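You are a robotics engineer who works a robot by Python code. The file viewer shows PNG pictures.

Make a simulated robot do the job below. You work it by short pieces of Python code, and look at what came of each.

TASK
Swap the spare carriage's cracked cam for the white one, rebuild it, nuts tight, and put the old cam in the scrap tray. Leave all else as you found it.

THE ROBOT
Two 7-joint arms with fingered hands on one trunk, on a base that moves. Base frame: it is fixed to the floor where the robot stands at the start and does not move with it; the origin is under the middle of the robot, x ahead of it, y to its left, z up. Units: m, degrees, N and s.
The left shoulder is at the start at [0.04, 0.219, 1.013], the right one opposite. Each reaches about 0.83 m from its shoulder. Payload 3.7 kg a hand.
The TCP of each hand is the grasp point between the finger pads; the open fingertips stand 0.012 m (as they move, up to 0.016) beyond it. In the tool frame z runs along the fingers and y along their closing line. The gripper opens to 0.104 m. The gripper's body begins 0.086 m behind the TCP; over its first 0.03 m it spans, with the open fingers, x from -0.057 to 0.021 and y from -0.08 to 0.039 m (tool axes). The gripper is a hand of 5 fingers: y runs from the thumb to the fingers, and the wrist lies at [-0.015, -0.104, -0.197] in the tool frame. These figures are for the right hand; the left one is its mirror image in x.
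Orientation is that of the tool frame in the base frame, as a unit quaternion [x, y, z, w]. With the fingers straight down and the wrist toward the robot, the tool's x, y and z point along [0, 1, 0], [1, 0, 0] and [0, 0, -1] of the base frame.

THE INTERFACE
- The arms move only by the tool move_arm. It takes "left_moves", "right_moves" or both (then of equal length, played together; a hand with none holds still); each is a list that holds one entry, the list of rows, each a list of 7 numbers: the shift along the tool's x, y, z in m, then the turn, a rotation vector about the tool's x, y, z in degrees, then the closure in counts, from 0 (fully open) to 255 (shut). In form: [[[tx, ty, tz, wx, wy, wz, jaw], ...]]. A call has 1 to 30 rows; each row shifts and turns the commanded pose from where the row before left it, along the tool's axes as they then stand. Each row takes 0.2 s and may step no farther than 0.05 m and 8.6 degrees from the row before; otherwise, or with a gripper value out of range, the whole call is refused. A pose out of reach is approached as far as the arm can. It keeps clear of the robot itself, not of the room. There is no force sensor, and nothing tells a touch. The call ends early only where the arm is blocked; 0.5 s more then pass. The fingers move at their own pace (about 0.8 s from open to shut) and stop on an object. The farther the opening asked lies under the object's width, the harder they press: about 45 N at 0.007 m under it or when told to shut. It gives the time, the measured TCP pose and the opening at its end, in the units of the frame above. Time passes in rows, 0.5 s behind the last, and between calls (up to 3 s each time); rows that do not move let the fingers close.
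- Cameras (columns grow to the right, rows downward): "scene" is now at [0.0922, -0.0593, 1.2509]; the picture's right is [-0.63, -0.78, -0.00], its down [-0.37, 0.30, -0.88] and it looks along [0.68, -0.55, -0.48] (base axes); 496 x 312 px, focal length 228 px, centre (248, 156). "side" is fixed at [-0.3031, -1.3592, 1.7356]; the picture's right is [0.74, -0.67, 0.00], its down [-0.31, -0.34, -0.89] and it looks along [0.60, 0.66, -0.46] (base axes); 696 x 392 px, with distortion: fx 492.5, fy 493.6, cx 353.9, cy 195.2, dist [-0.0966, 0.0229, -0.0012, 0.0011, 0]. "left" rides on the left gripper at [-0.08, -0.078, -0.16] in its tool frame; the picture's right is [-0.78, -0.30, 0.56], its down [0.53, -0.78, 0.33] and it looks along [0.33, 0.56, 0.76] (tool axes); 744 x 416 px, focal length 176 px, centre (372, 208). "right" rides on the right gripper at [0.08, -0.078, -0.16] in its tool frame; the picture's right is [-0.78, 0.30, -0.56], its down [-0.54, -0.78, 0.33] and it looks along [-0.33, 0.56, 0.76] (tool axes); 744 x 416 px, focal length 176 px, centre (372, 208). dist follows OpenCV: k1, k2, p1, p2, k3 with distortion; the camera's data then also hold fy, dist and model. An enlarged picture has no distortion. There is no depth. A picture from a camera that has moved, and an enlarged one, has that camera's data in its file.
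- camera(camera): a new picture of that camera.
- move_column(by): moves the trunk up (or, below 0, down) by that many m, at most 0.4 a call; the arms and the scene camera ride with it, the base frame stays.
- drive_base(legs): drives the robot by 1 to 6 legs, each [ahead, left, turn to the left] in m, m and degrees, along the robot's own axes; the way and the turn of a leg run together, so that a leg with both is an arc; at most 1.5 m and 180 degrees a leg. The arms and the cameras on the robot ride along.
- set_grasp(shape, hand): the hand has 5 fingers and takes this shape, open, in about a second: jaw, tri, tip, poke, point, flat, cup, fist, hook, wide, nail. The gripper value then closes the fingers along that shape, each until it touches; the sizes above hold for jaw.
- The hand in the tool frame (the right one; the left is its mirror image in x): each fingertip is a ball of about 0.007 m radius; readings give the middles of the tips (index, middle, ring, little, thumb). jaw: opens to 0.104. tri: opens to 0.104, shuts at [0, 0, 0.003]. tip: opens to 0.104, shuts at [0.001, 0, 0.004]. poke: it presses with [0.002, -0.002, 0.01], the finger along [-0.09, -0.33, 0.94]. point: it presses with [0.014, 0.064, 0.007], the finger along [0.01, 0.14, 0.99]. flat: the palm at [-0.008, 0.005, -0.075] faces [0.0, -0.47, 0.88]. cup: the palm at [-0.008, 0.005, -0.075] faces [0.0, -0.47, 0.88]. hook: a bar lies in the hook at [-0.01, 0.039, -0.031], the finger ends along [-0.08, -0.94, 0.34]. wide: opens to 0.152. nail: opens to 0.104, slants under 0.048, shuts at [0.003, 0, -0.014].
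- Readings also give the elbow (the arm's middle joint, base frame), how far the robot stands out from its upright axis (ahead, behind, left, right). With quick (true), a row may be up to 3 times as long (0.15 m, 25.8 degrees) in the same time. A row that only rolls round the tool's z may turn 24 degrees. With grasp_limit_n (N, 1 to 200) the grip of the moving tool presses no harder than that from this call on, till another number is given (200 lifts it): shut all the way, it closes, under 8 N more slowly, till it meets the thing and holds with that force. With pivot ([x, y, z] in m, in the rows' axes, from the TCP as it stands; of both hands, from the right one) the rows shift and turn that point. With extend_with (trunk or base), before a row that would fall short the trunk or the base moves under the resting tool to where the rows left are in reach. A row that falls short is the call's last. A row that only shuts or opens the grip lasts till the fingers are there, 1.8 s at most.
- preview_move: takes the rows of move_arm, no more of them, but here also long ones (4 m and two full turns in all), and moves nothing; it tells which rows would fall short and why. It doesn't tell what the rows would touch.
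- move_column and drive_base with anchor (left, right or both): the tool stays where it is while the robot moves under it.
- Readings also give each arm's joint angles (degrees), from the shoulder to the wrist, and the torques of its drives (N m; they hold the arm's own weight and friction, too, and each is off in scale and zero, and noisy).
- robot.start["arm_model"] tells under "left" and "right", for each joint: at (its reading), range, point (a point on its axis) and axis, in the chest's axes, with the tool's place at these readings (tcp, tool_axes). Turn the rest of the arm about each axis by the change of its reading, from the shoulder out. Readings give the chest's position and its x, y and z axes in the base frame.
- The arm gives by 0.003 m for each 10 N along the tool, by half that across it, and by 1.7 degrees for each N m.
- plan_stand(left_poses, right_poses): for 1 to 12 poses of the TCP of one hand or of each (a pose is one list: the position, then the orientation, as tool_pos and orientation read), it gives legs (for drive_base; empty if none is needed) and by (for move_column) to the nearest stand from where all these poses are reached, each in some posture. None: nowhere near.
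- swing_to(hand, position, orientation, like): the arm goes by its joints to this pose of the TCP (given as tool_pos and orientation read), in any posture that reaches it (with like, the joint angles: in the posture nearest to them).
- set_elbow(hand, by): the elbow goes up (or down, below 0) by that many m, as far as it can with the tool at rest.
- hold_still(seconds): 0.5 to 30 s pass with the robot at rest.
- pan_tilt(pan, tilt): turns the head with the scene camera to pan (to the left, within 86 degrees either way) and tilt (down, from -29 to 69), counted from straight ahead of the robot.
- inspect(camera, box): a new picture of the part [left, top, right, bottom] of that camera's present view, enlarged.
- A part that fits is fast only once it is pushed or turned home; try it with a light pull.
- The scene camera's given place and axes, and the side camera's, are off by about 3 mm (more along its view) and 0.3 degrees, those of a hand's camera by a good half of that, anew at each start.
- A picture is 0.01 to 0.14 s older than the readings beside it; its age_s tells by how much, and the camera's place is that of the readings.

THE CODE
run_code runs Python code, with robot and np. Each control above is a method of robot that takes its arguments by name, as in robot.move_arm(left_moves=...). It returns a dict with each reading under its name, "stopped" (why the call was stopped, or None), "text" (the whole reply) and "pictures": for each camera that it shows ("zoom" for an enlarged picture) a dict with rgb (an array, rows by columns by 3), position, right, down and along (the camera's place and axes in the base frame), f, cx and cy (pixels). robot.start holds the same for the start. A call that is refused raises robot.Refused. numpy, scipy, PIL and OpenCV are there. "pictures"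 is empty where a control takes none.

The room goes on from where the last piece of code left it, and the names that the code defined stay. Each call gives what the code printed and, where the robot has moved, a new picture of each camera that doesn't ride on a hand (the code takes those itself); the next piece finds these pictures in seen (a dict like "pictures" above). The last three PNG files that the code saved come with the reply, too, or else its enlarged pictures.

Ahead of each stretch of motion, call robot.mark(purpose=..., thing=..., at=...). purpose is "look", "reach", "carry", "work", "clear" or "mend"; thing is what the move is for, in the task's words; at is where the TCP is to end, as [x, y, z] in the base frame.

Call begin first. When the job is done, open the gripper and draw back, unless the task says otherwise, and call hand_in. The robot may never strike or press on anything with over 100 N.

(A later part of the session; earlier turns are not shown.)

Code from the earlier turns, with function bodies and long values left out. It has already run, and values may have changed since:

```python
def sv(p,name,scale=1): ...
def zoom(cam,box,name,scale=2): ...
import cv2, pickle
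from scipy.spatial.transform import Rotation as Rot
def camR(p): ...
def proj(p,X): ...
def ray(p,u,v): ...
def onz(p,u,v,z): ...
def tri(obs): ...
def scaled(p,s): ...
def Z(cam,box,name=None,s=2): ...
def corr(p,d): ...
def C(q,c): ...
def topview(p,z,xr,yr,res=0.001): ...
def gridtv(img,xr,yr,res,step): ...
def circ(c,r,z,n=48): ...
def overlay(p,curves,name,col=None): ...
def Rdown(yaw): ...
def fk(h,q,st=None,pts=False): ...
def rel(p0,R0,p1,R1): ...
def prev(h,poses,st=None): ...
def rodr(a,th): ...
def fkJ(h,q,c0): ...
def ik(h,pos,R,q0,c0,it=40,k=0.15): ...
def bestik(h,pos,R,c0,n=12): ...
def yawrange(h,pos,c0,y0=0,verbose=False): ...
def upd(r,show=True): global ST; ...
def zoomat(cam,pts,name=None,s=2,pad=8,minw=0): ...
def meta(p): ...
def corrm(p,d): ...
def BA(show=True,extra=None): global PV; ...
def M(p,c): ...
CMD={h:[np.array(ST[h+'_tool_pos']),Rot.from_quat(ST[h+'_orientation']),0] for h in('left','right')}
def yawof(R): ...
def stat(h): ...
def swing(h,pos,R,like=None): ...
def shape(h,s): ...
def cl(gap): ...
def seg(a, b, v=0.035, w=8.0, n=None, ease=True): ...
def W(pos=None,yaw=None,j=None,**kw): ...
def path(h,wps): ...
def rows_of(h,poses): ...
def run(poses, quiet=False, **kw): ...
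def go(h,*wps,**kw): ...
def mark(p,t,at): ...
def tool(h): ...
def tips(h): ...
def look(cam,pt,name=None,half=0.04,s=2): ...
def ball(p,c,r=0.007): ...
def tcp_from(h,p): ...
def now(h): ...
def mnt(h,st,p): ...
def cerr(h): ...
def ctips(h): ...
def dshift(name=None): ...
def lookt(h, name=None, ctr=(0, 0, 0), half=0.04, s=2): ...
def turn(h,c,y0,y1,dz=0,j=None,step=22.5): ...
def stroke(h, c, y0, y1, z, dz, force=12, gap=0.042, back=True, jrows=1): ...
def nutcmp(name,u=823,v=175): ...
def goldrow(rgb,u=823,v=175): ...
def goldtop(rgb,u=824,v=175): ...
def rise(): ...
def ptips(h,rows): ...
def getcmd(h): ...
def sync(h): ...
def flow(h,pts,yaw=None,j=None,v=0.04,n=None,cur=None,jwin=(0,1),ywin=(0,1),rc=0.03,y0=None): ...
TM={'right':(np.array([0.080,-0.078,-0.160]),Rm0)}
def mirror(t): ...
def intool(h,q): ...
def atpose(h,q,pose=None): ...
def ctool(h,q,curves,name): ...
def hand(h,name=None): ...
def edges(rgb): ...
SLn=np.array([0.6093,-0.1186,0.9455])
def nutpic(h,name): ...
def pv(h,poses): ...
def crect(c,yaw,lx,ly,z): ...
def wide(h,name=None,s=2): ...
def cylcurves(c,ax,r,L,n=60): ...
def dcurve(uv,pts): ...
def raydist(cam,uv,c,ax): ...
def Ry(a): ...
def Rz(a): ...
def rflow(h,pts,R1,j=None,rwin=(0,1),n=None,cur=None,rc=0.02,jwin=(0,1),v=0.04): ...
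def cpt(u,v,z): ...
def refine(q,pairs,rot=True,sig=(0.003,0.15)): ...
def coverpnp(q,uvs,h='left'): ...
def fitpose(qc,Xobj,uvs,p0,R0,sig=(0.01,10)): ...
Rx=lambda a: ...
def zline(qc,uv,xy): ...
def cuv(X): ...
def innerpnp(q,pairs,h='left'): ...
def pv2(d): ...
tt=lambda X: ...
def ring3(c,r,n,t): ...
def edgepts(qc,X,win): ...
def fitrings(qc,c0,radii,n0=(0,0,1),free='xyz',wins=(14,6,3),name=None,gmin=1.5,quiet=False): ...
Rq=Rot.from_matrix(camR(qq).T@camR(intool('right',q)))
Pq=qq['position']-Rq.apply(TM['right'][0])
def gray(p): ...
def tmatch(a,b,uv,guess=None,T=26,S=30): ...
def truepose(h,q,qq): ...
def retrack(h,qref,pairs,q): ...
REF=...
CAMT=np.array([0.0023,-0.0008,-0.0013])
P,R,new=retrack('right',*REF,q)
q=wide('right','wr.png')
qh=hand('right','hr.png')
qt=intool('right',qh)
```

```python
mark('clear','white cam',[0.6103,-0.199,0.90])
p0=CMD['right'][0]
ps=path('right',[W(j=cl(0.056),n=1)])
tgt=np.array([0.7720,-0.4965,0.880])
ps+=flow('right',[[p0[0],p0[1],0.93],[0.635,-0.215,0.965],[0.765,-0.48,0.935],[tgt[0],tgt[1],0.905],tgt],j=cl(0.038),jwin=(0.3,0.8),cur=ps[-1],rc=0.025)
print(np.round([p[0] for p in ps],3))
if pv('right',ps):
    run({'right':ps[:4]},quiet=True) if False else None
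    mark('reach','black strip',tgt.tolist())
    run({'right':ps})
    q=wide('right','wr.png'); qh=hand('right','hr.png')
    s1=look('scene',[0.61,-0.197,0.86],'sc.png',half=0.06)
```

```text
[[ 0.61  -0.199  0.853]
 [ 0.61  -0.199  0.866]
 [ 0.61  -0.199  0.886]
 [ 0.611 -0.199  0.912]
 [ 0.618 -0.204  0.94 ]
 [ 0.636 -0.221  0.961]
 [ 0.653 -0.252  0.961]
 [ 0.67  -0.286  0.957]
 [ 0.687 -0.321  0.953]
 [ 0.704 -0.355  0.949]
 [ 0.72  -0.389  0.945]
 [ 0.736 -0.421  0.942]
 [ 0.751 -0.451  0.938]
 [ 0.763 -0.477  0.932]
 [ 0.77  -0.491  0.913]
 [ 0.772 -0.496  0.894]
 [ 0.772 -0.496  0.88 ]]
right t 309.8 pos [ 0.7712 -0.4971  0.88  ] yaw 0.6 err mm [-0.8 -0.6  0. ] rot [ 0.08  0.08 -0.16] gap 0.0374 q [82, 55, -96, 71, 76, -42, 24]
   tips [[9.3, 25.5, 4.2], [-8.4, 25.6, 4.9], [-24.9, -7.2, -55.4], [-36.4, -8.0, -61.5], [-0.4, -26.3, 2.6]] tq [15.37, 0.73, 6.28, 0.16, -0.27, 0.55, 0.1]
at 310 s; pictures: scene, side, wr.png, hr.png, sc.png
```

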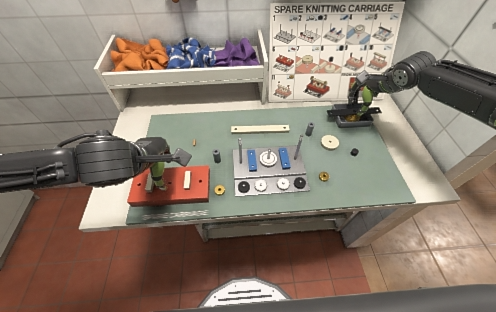

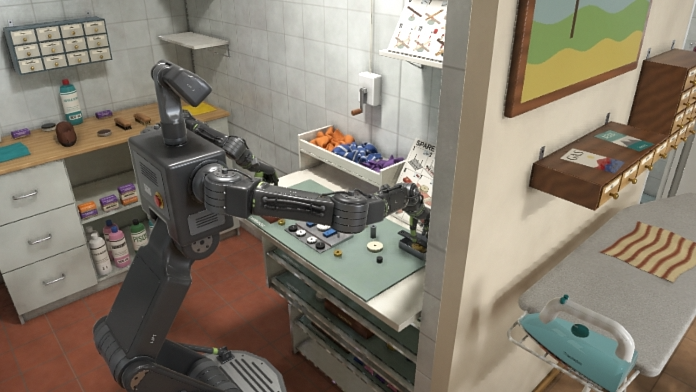

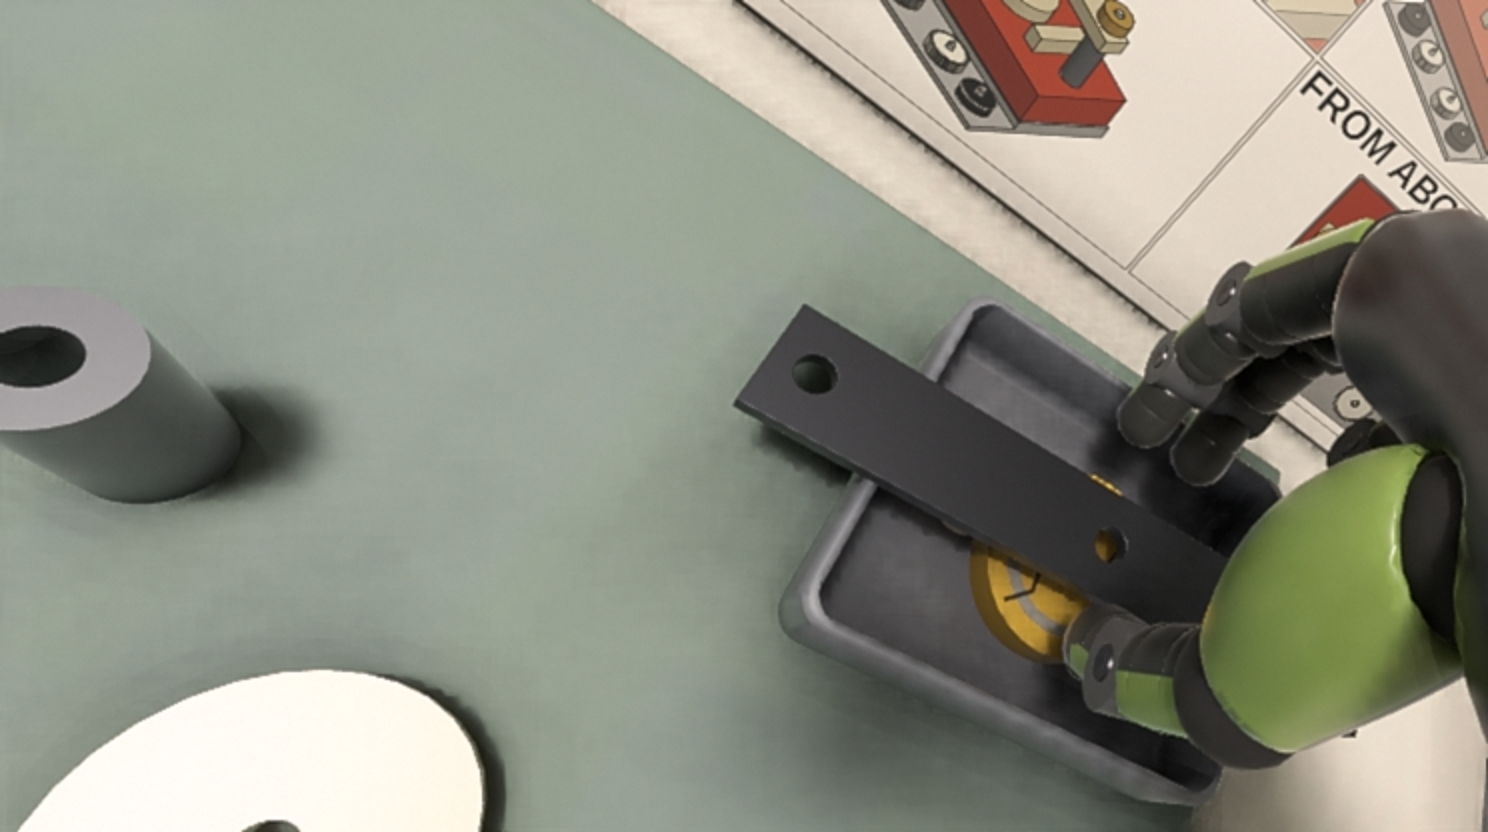

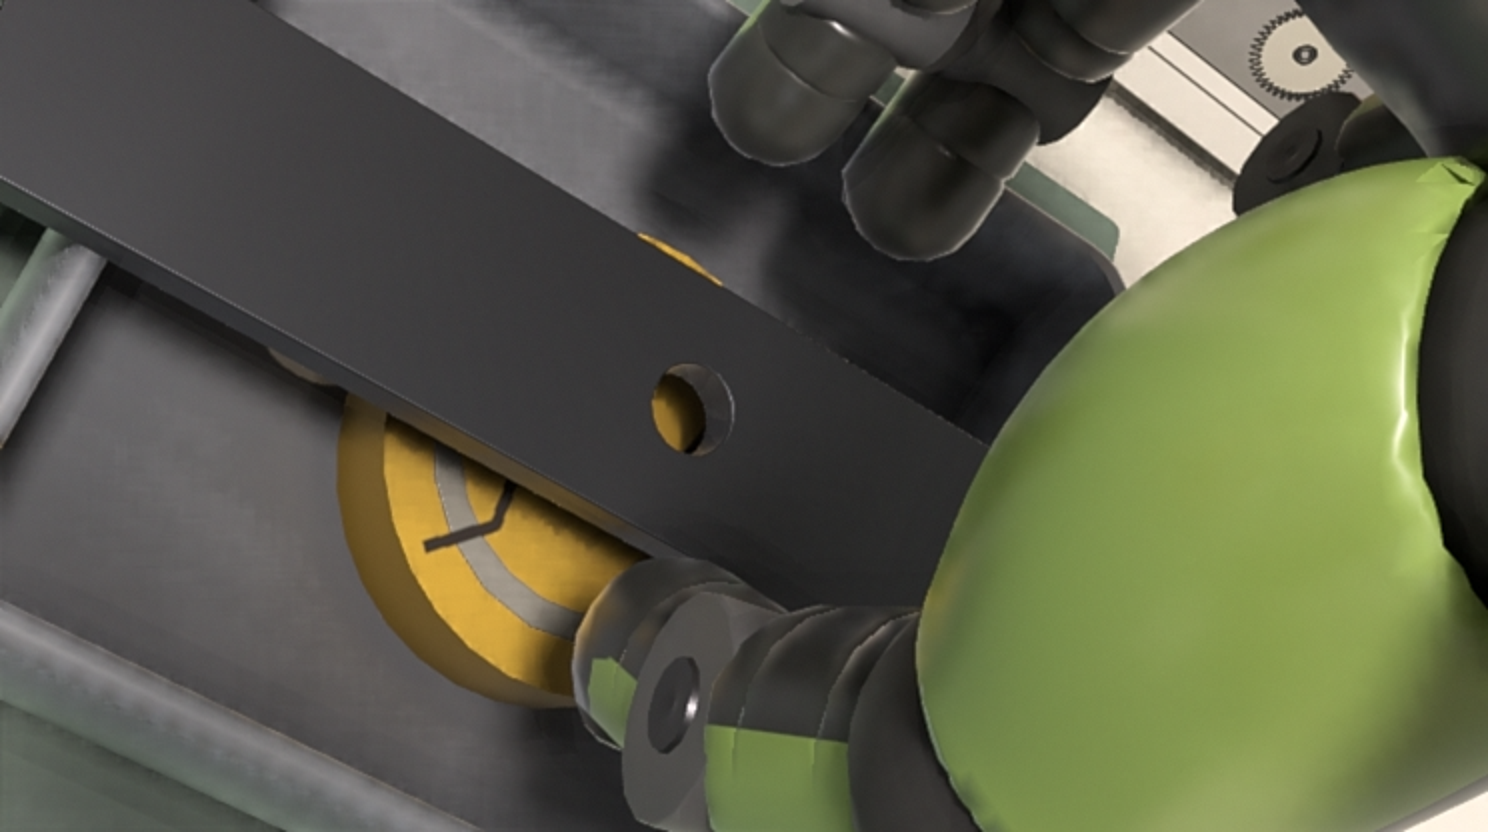

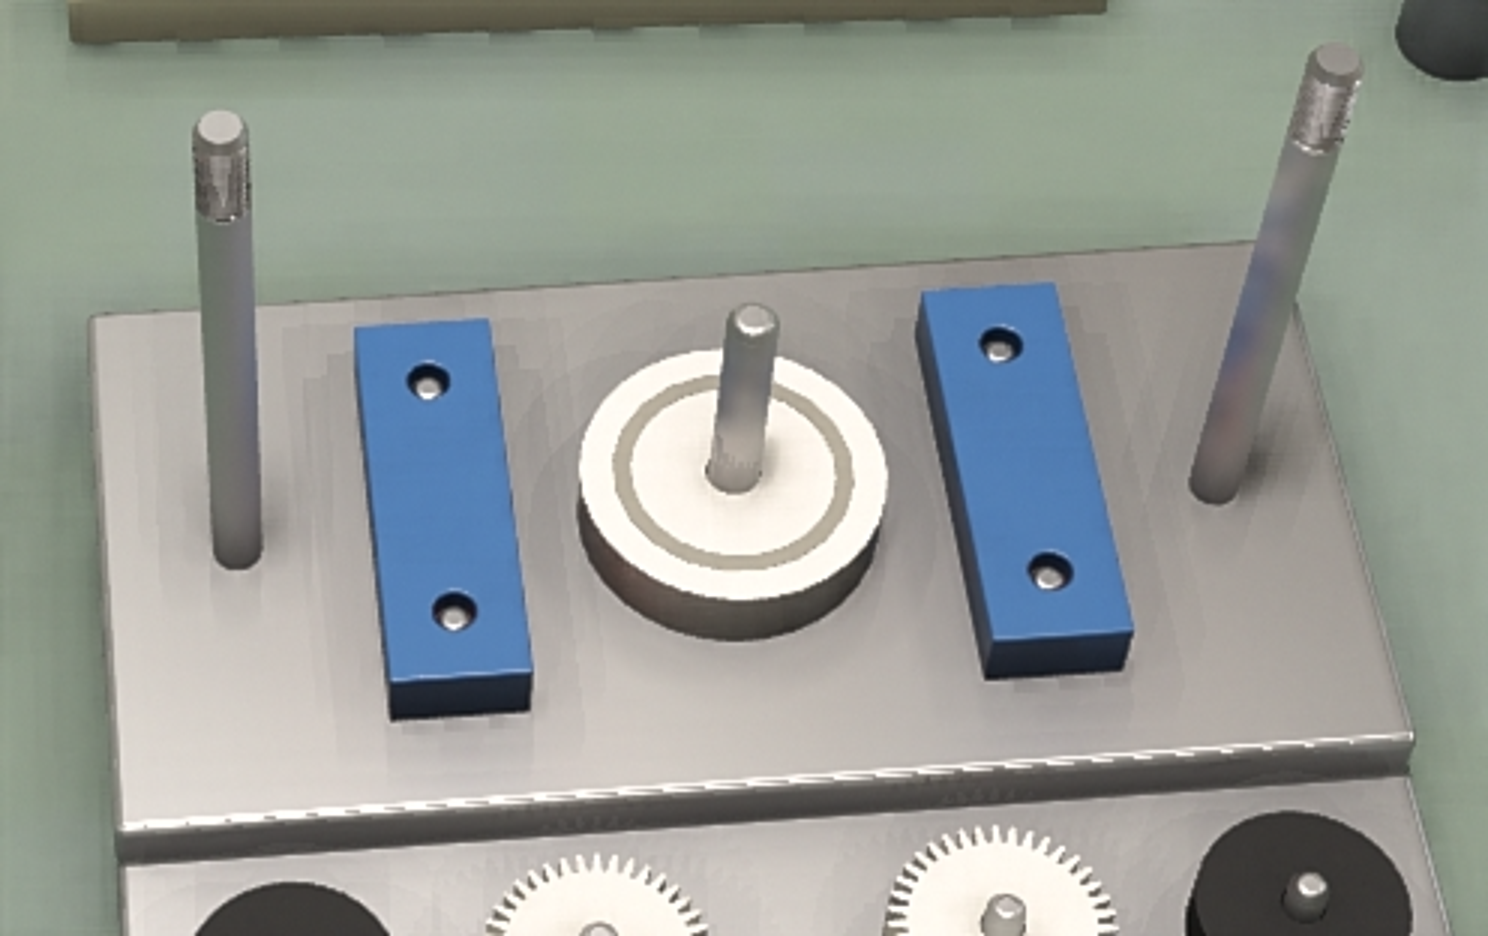

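```python
STRX=[[0.0781,0,0],[0,0,0],[0.0878,0.0125,0],[0.0878,-0.0125,0]]
p_,R_=fitpose(intool('right',q),STRX,[(814.5,374),(1111,546),(804,304),(735,403)],np.array([0,0,0.016]),Rot.identity(),sig=(0.01,1.0))
```

```text
fit pos [-0.0008 -0.0014  0.0148] d mm [-0.8 -1.4 -1.2] rot [-0.86  0.61 -0.82] res [-0.3  1.7  0.7  0.3 -1.4  1.2  1.  -3. ]
at 310 s; pictures: none, as the robot has not moved
```

```python
mark('reach','black strip',[0.772,-0.497,0.861])
go('right',W([0.7717,-0.4970,0.868],yaw=1.2,j=cl(0.034),n=1),W([0.7717,-0.4970,0.8605],n=1))
q=wide('right','wr.png')
qh=hand('right','hr.png')
```

```text
right t 310.7 pos [ 0.7729 -0.4978  0.8623] yaw 1.1 err mm [ 1.2 -0.8  1.8] rot [ 0.08  0.08 -0.07] gap 0.0352 q [80, 54, -96, 69, 76, -39, 22]
   tips [[9.5, 23.9, 3.8], [-9.3, 24.4, 4.2], [-25.4, -7.2, -54.5], [-35.3, -8.6, -62.2], [0.5, -24.3, 2.8]] tq [14.45, 1.25, 5.81, -0.16, -0.28, 0.76, 0.1]
at 311 s; pictures: scene, side, wr.png, hr.png
```

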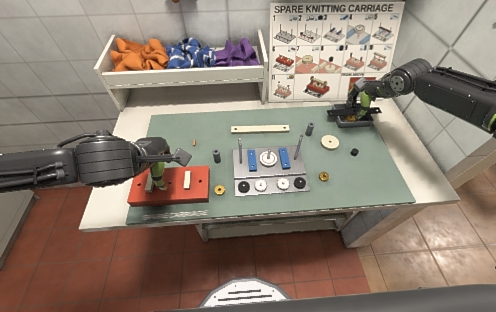

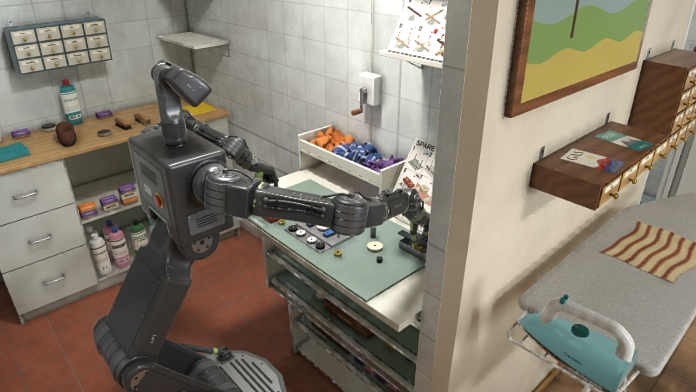

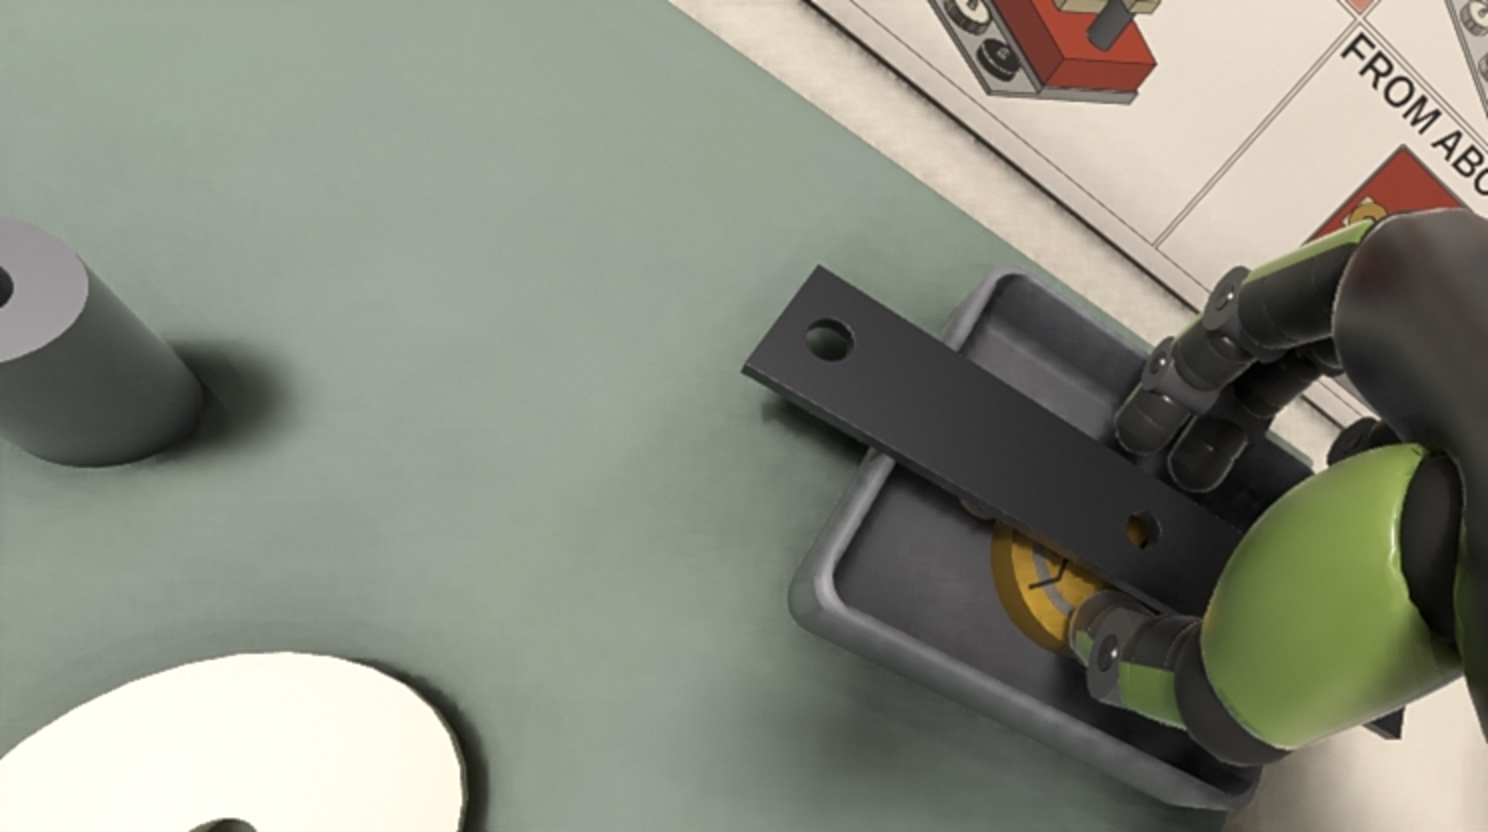

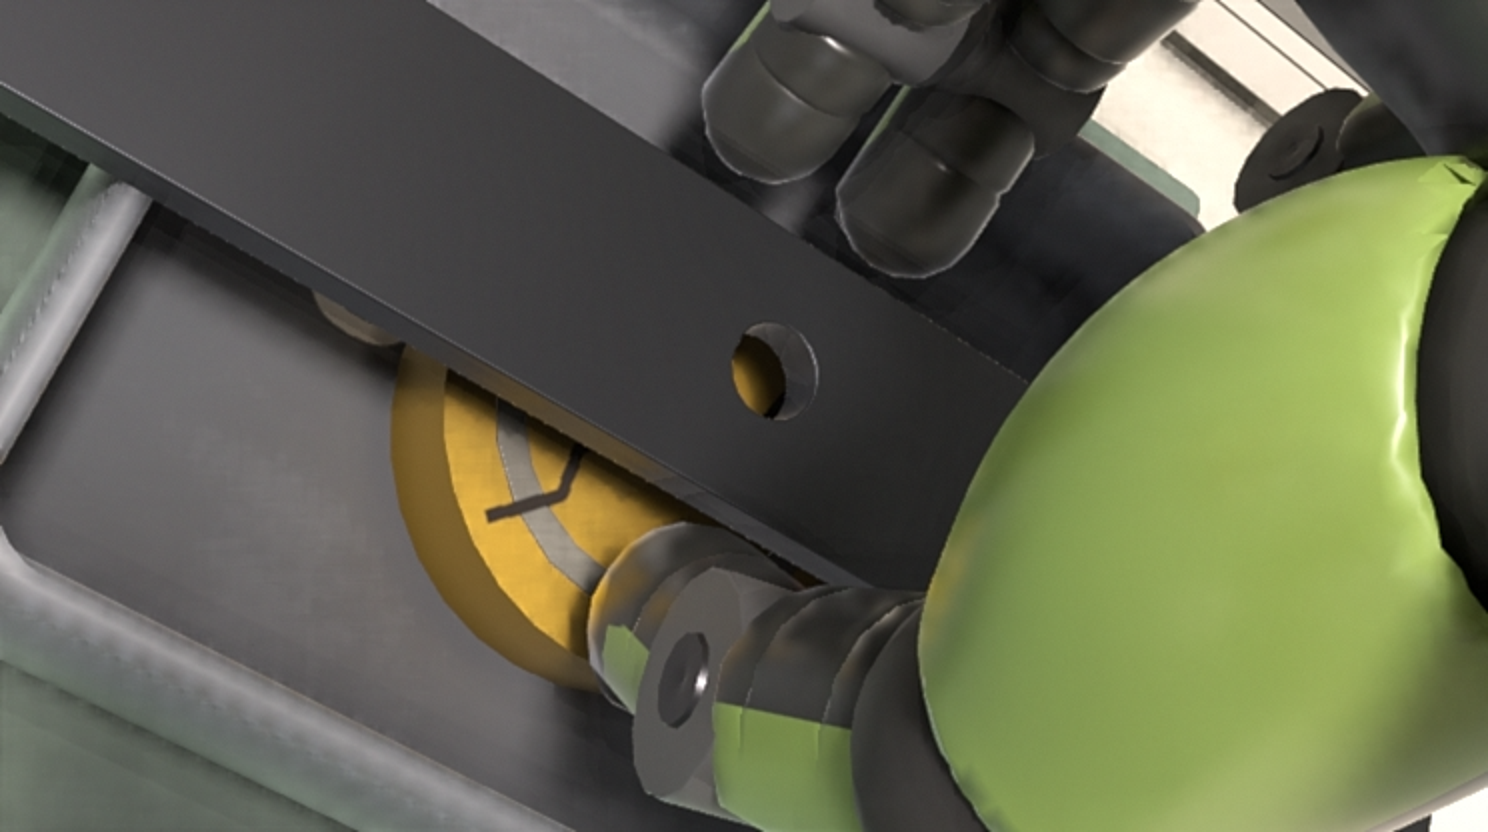

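```python
p_,R_=fitpose(intool('right',q),STRX,[(829.5,339.5),(1144,528),(819,264),(742,369)],np.array([0,0,-0.002]),Rot.identity(),sig=(0.01,0.5))
```

```text
fit pos [ 0.0008 -0.0013 -0.0022] d mm [ 0.8 -1.3 -0.2] rot [-0.45  0.17 -0.53] res [-0.9  1.5  1.   1.2 -2.9  2.1  2.7 -4.3]
at 311 s; pictures: none, as the robot has not moved
```

```python
go('right',W(d=[0,0,-0.0015],n=1),W(j=255,n=1),W(n=2),grasp_limit_n=12)
q0=wide('right','wr0.png')
mark('carry','black strip',[0.7717,-0.497,0.88])
go('right',W(d=[0,0,0.022],n=2))
q=wide('right','wr.png'); qh=hand('right','hr.png')
```

```text
right t 312.4 pos [ 0.7728 -0.4971  0.8588] yaw 1.1 err mm [ 1.1 -0.1 -0.2] rot [-0.    0.16 -0.07] gap 0.0228 q [80, 54, -96, 69, 76, -39, 22]
   tips [[8.0, 17.3, 3.9], [-7.8, 16.9, 3.9], [-24.5, -6.8, -60.4], [-35.8, -7.9, -67.5], [0.6, -18.6, 2.5]] tq [15.51, 1.79, 6.31, -0.02, -0.22, 0.78, 0.07]
right t 313.3 pos [ 0.7734 -0.4984  0.8808] yaw 1.1 err mm [ 1.7 -1.4 -0.2] rot [-0.    0.16 -0.07] gap 0.0106 q [82, 55, -95, 70, 76, -42, 22]
   tips [[9.0, 7.2, 2.4], [-8.6, 7.3, 0.8], [-24.7, -4.7, -64.7], [-37.6, -5.9, -70.9], [1.3, -7.0, 1.2]] tq [15.93, 1.4, 6.67, -0.45, -0.14, 0.88, 0.01]
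at 313 s; pictures: scene, side, wr0.png, wr.png, hr.png
```

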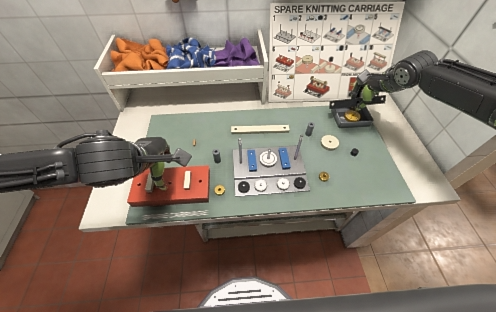

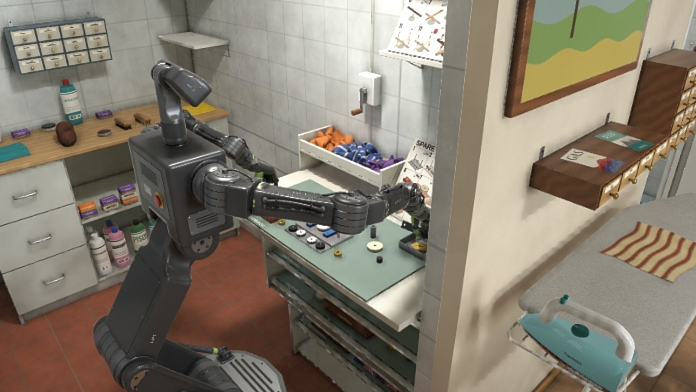

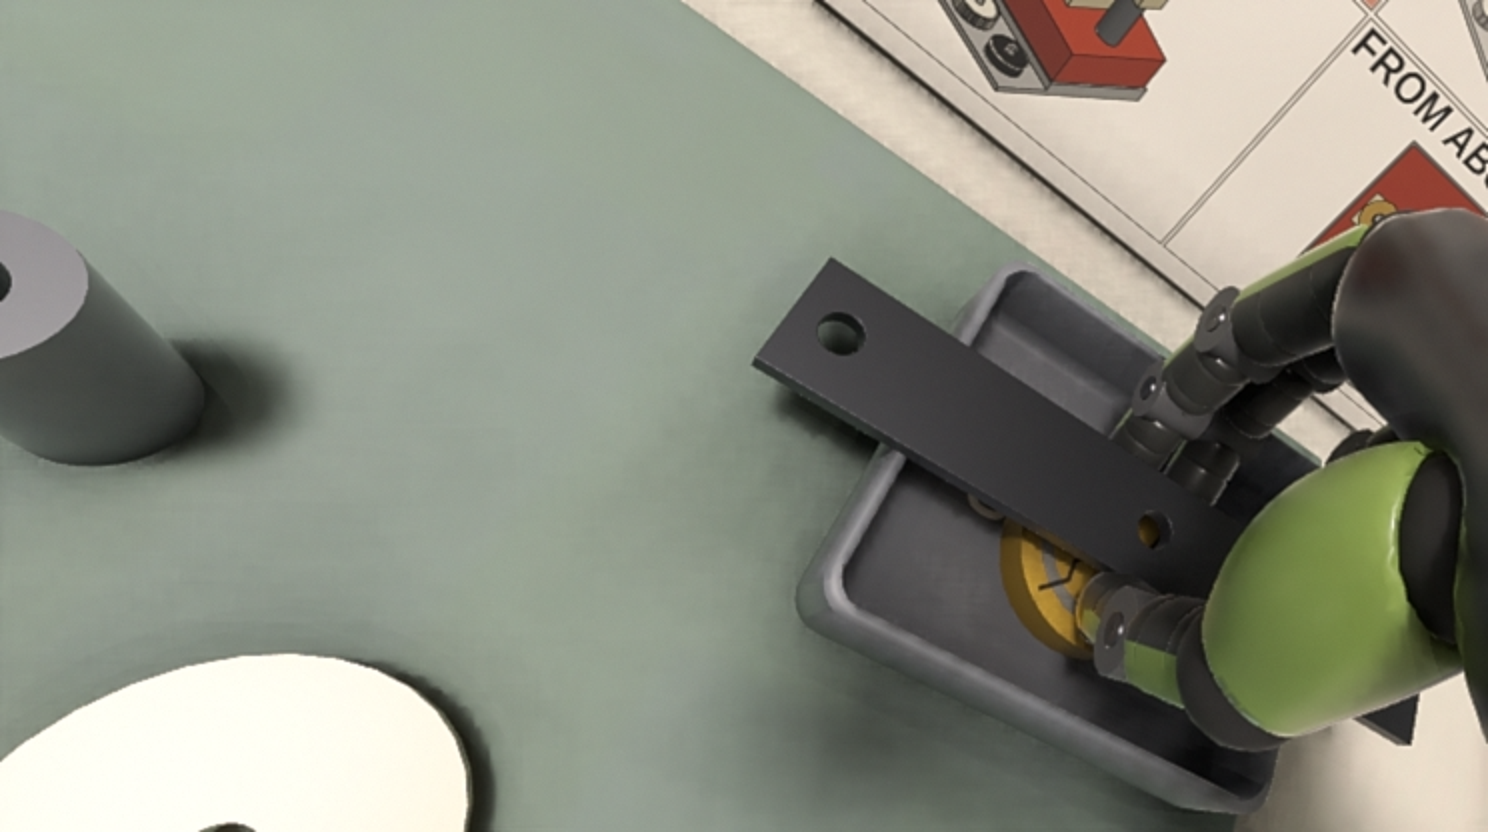

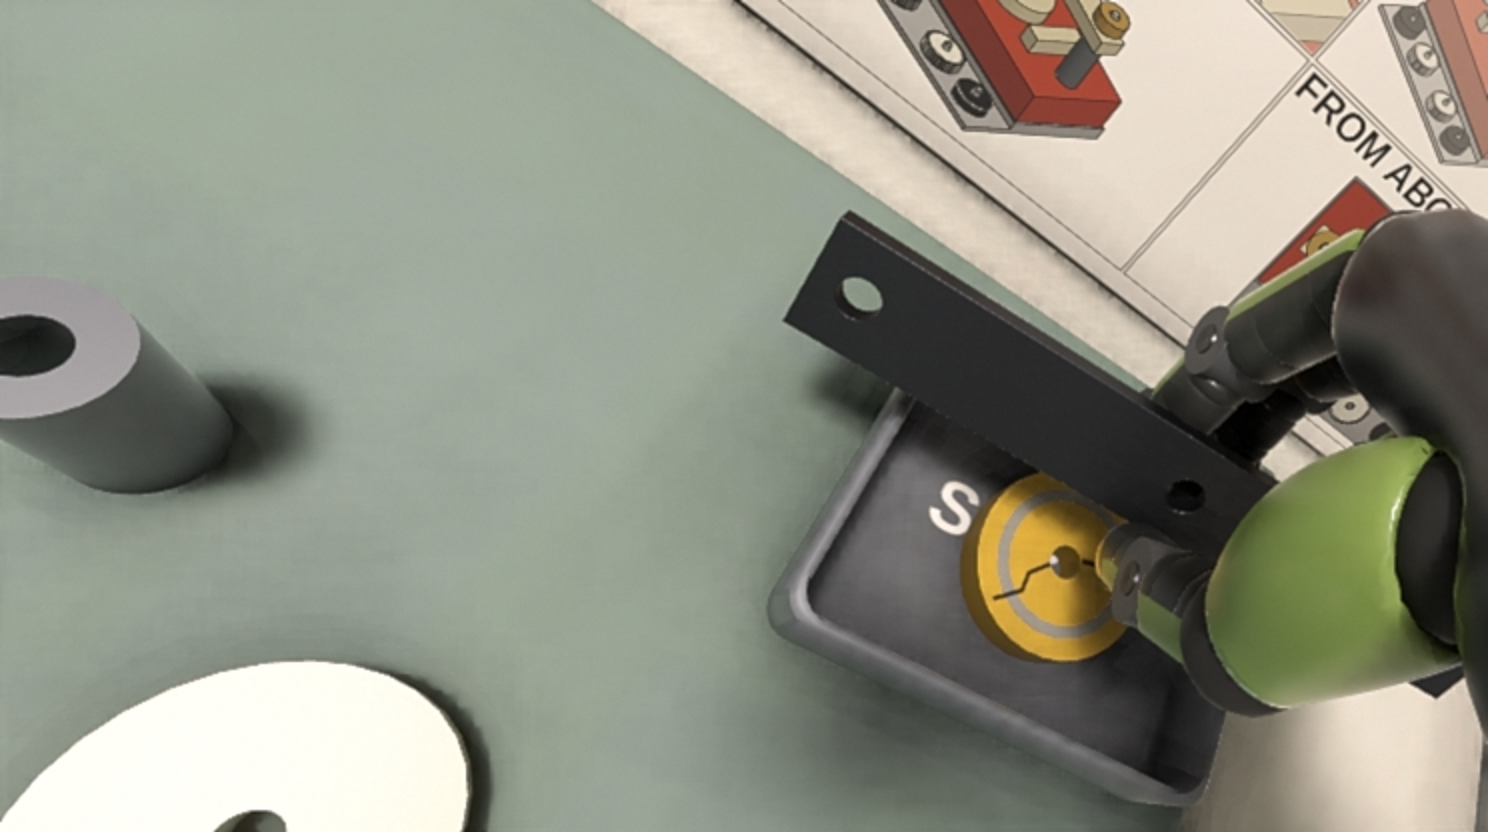

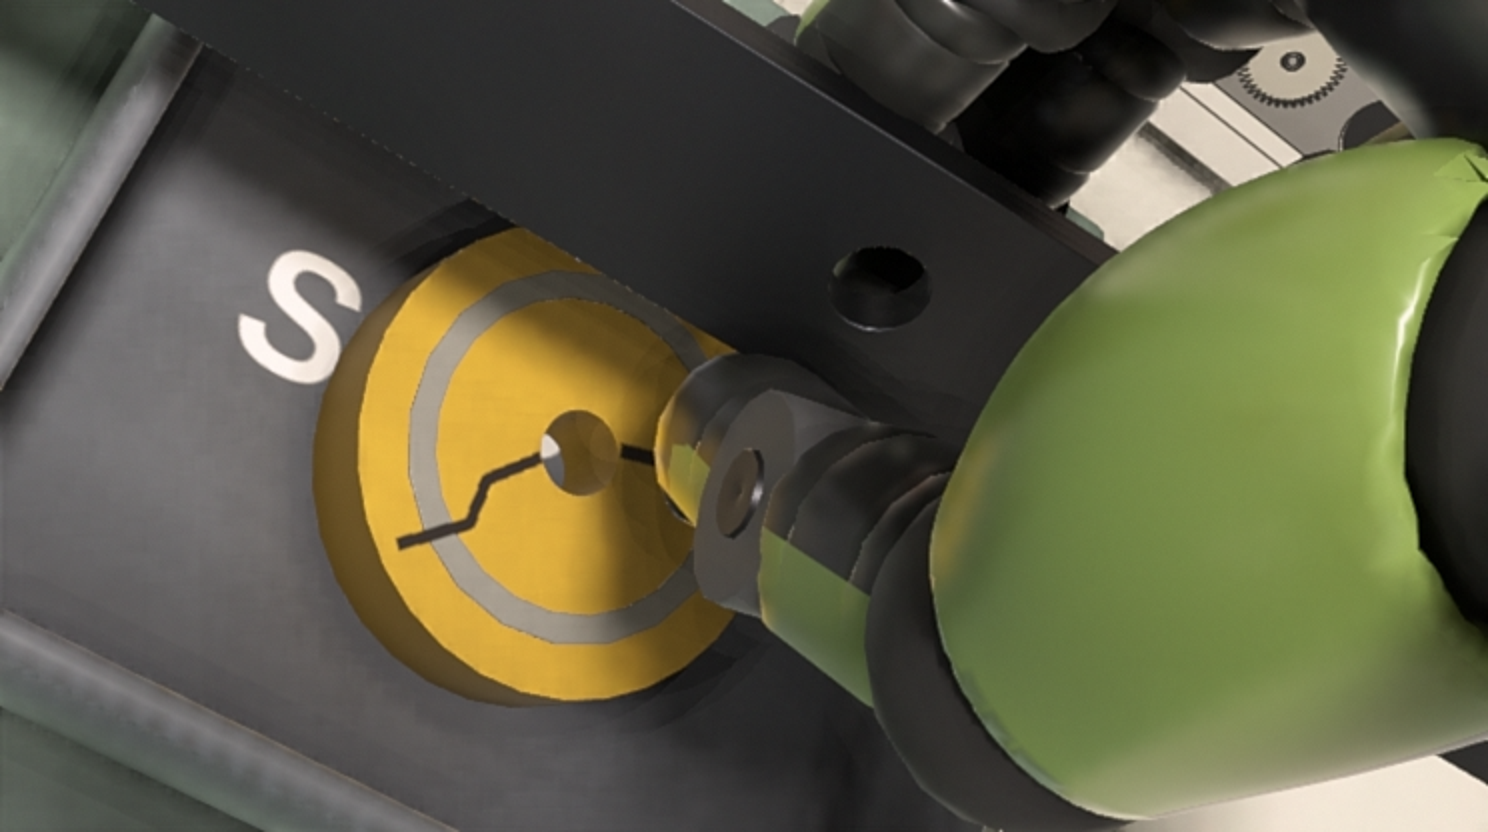

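```python
p_,R_=fitpose(intool('right',q),STRX,[(858,297),(1186,495),(843,217),(784,320)],np.array([0,0,-0.008]),Rot.from_euler('x',-65,degrees=True),sig=(0.02,30))
print(np.round(R_.as_euler('xyz',degrees=True),1))
for c in [(0,0.0125,0),(0,0.0125,0.004),(0,-0.0125,0),(0,-0.0125,0.004),(0.053,-0.0125,0.004),(-0.053,-0.0125,0.004)]: print(c,np.round((p_+R_.apply(c))*1000,1))
s1=look('scene',[0.775,-0.49,0.87],'sc.png',half=0.06)
s2=look('side',[0.775,-0.49,0.875],'sd.png',half=0.07)
```

```text
fit pos [ 0.0011  0.004  -0.016 ] d mm [ 1.1  4.  -8. ] rot [ 9.71 -5.04  1.96] res [ 0.7  0.5 -0.2  0.  -0.5 -0.5  0.   0.1]
[-55.4  -5.2   1.5]
(0, 0.0125, 0) [  1.9  11.1 -26.2]
(0, 0.0125, 0.004) [  1.6  14.4 -24. ]
(0, -0.0125, 0) [ 0.4 -3.2 -5.7]
(0, -0.0125, 0.004) [ 0.1  0.1 -3.5]
(0.053, -0.0125, 0.004) [52.9  1.5  1.3]
(-0.053, -0.0125, 0.004) [-52.7  -1.3  -8.3]
at 313 s; pictures: sc.png, sd.png
```

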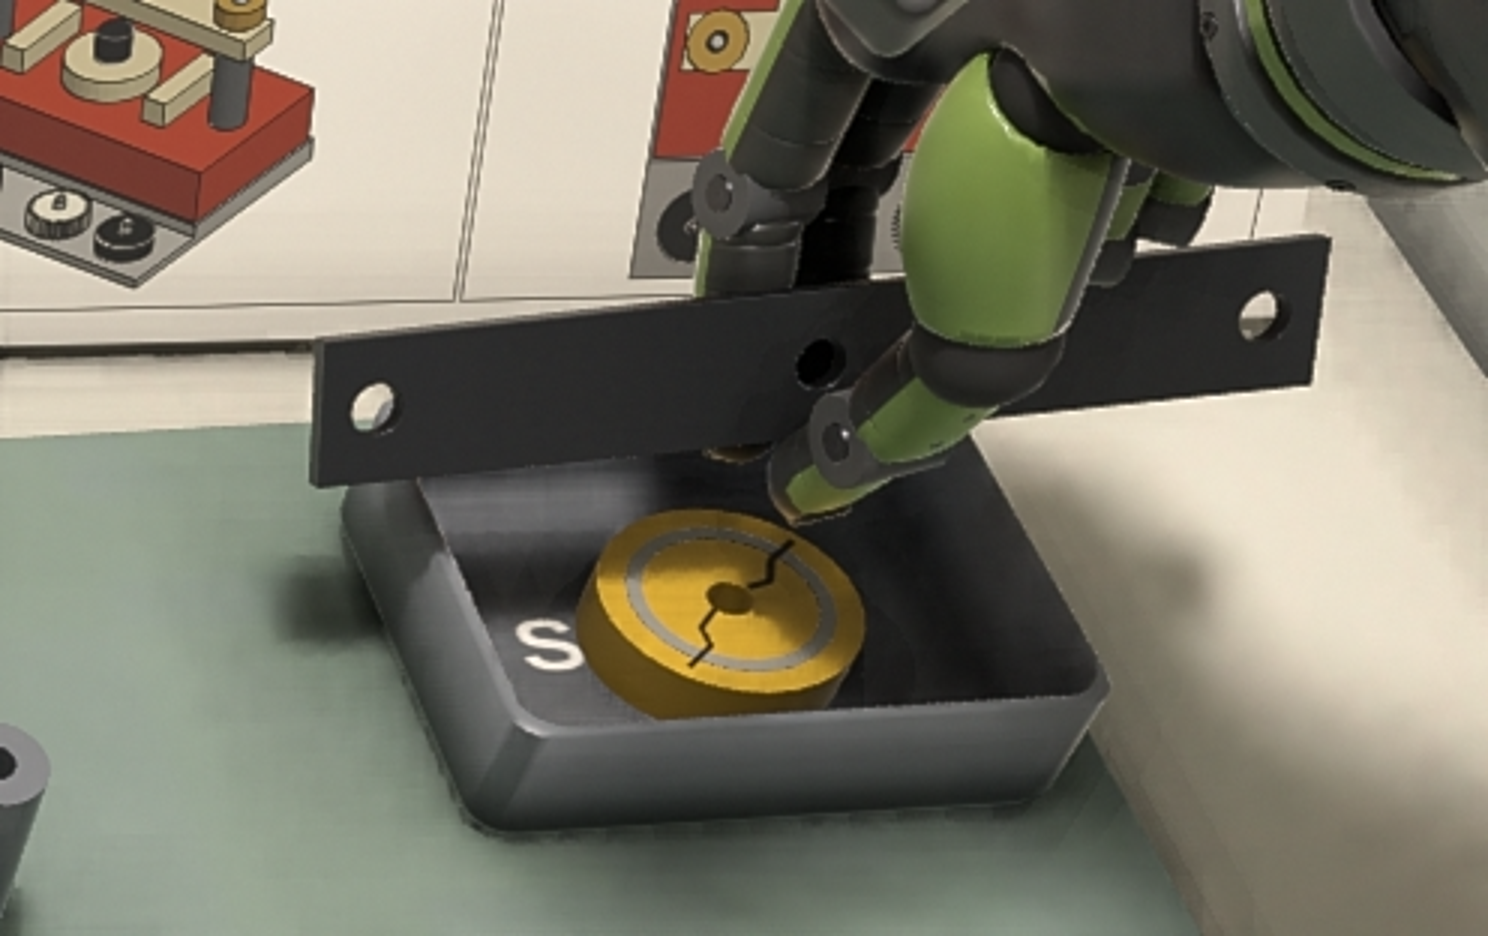

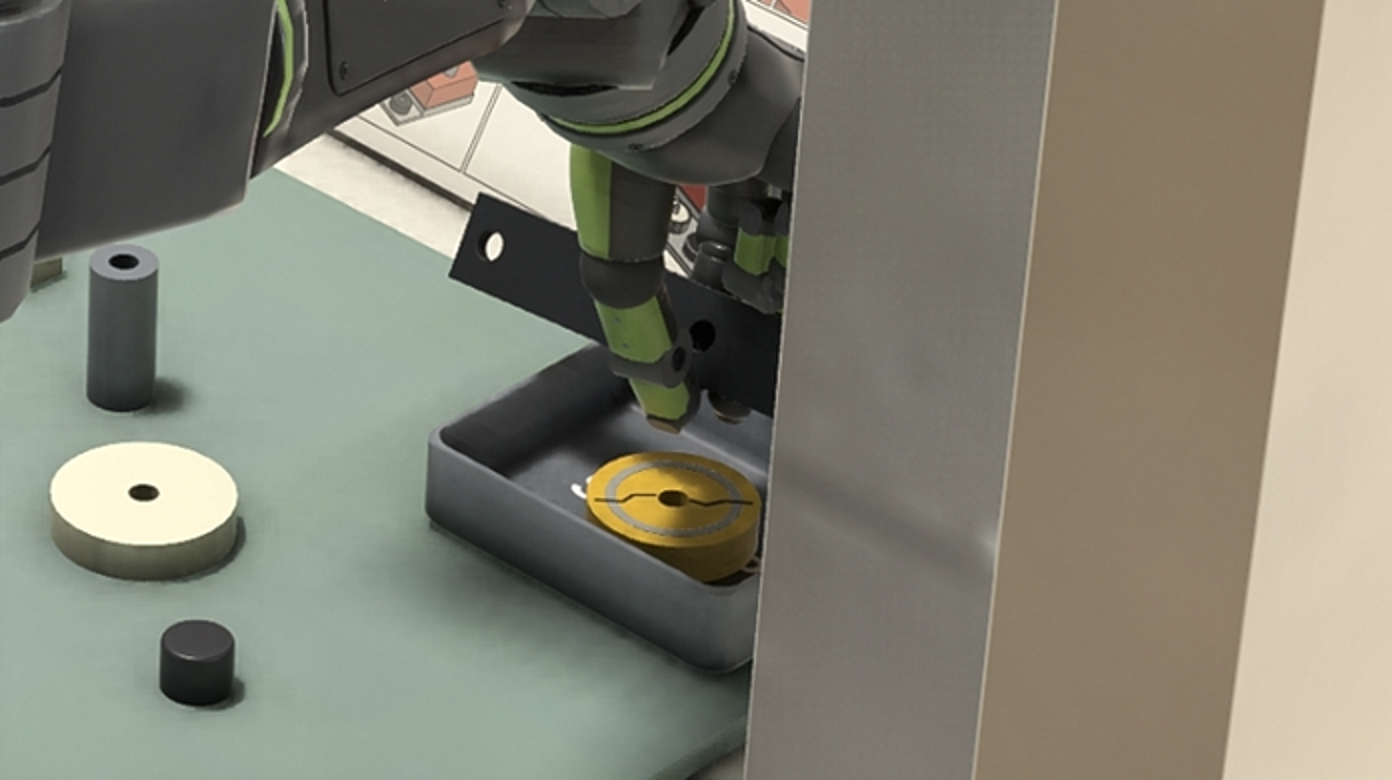

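```python
mark('mend','black strip',[0.773,-0.497,0.8575])
go('right',W([0.762,-0.497,0.866],n=3),W([0.761,-0.497,0.8568],n=2),W([0.773,-0.497,0.8572],j=cl(0.037),n=5))
q=wide('right','wr.png')
s1=look('scene',[0.775,-0.49,0.87],'sc.png',half=0.06)
```

```text
right t 315.8 pos [ 0.7736 -0.4963  0.8592] yaw 1.1 err mm [0.6 0.7 2. ] rot [ 0.08  0.08 -0.07] gap 0.0366 q [80, 53, -97, 68, 76, -39, 22]
   tips [[8.9, 27.4, 3.9], [-8.9, 26.1, 4.2], [-25.2, -6.7, -56.7], [-36.6, -6.3, -64.4], [-0.1, -27.3, 2.9]] tq [14.99, 2.05, 5.66, -0.13, -0.28, 0.75, 0.07]
at 316 s; pictures: scene, side, wr.png, sc.png
```

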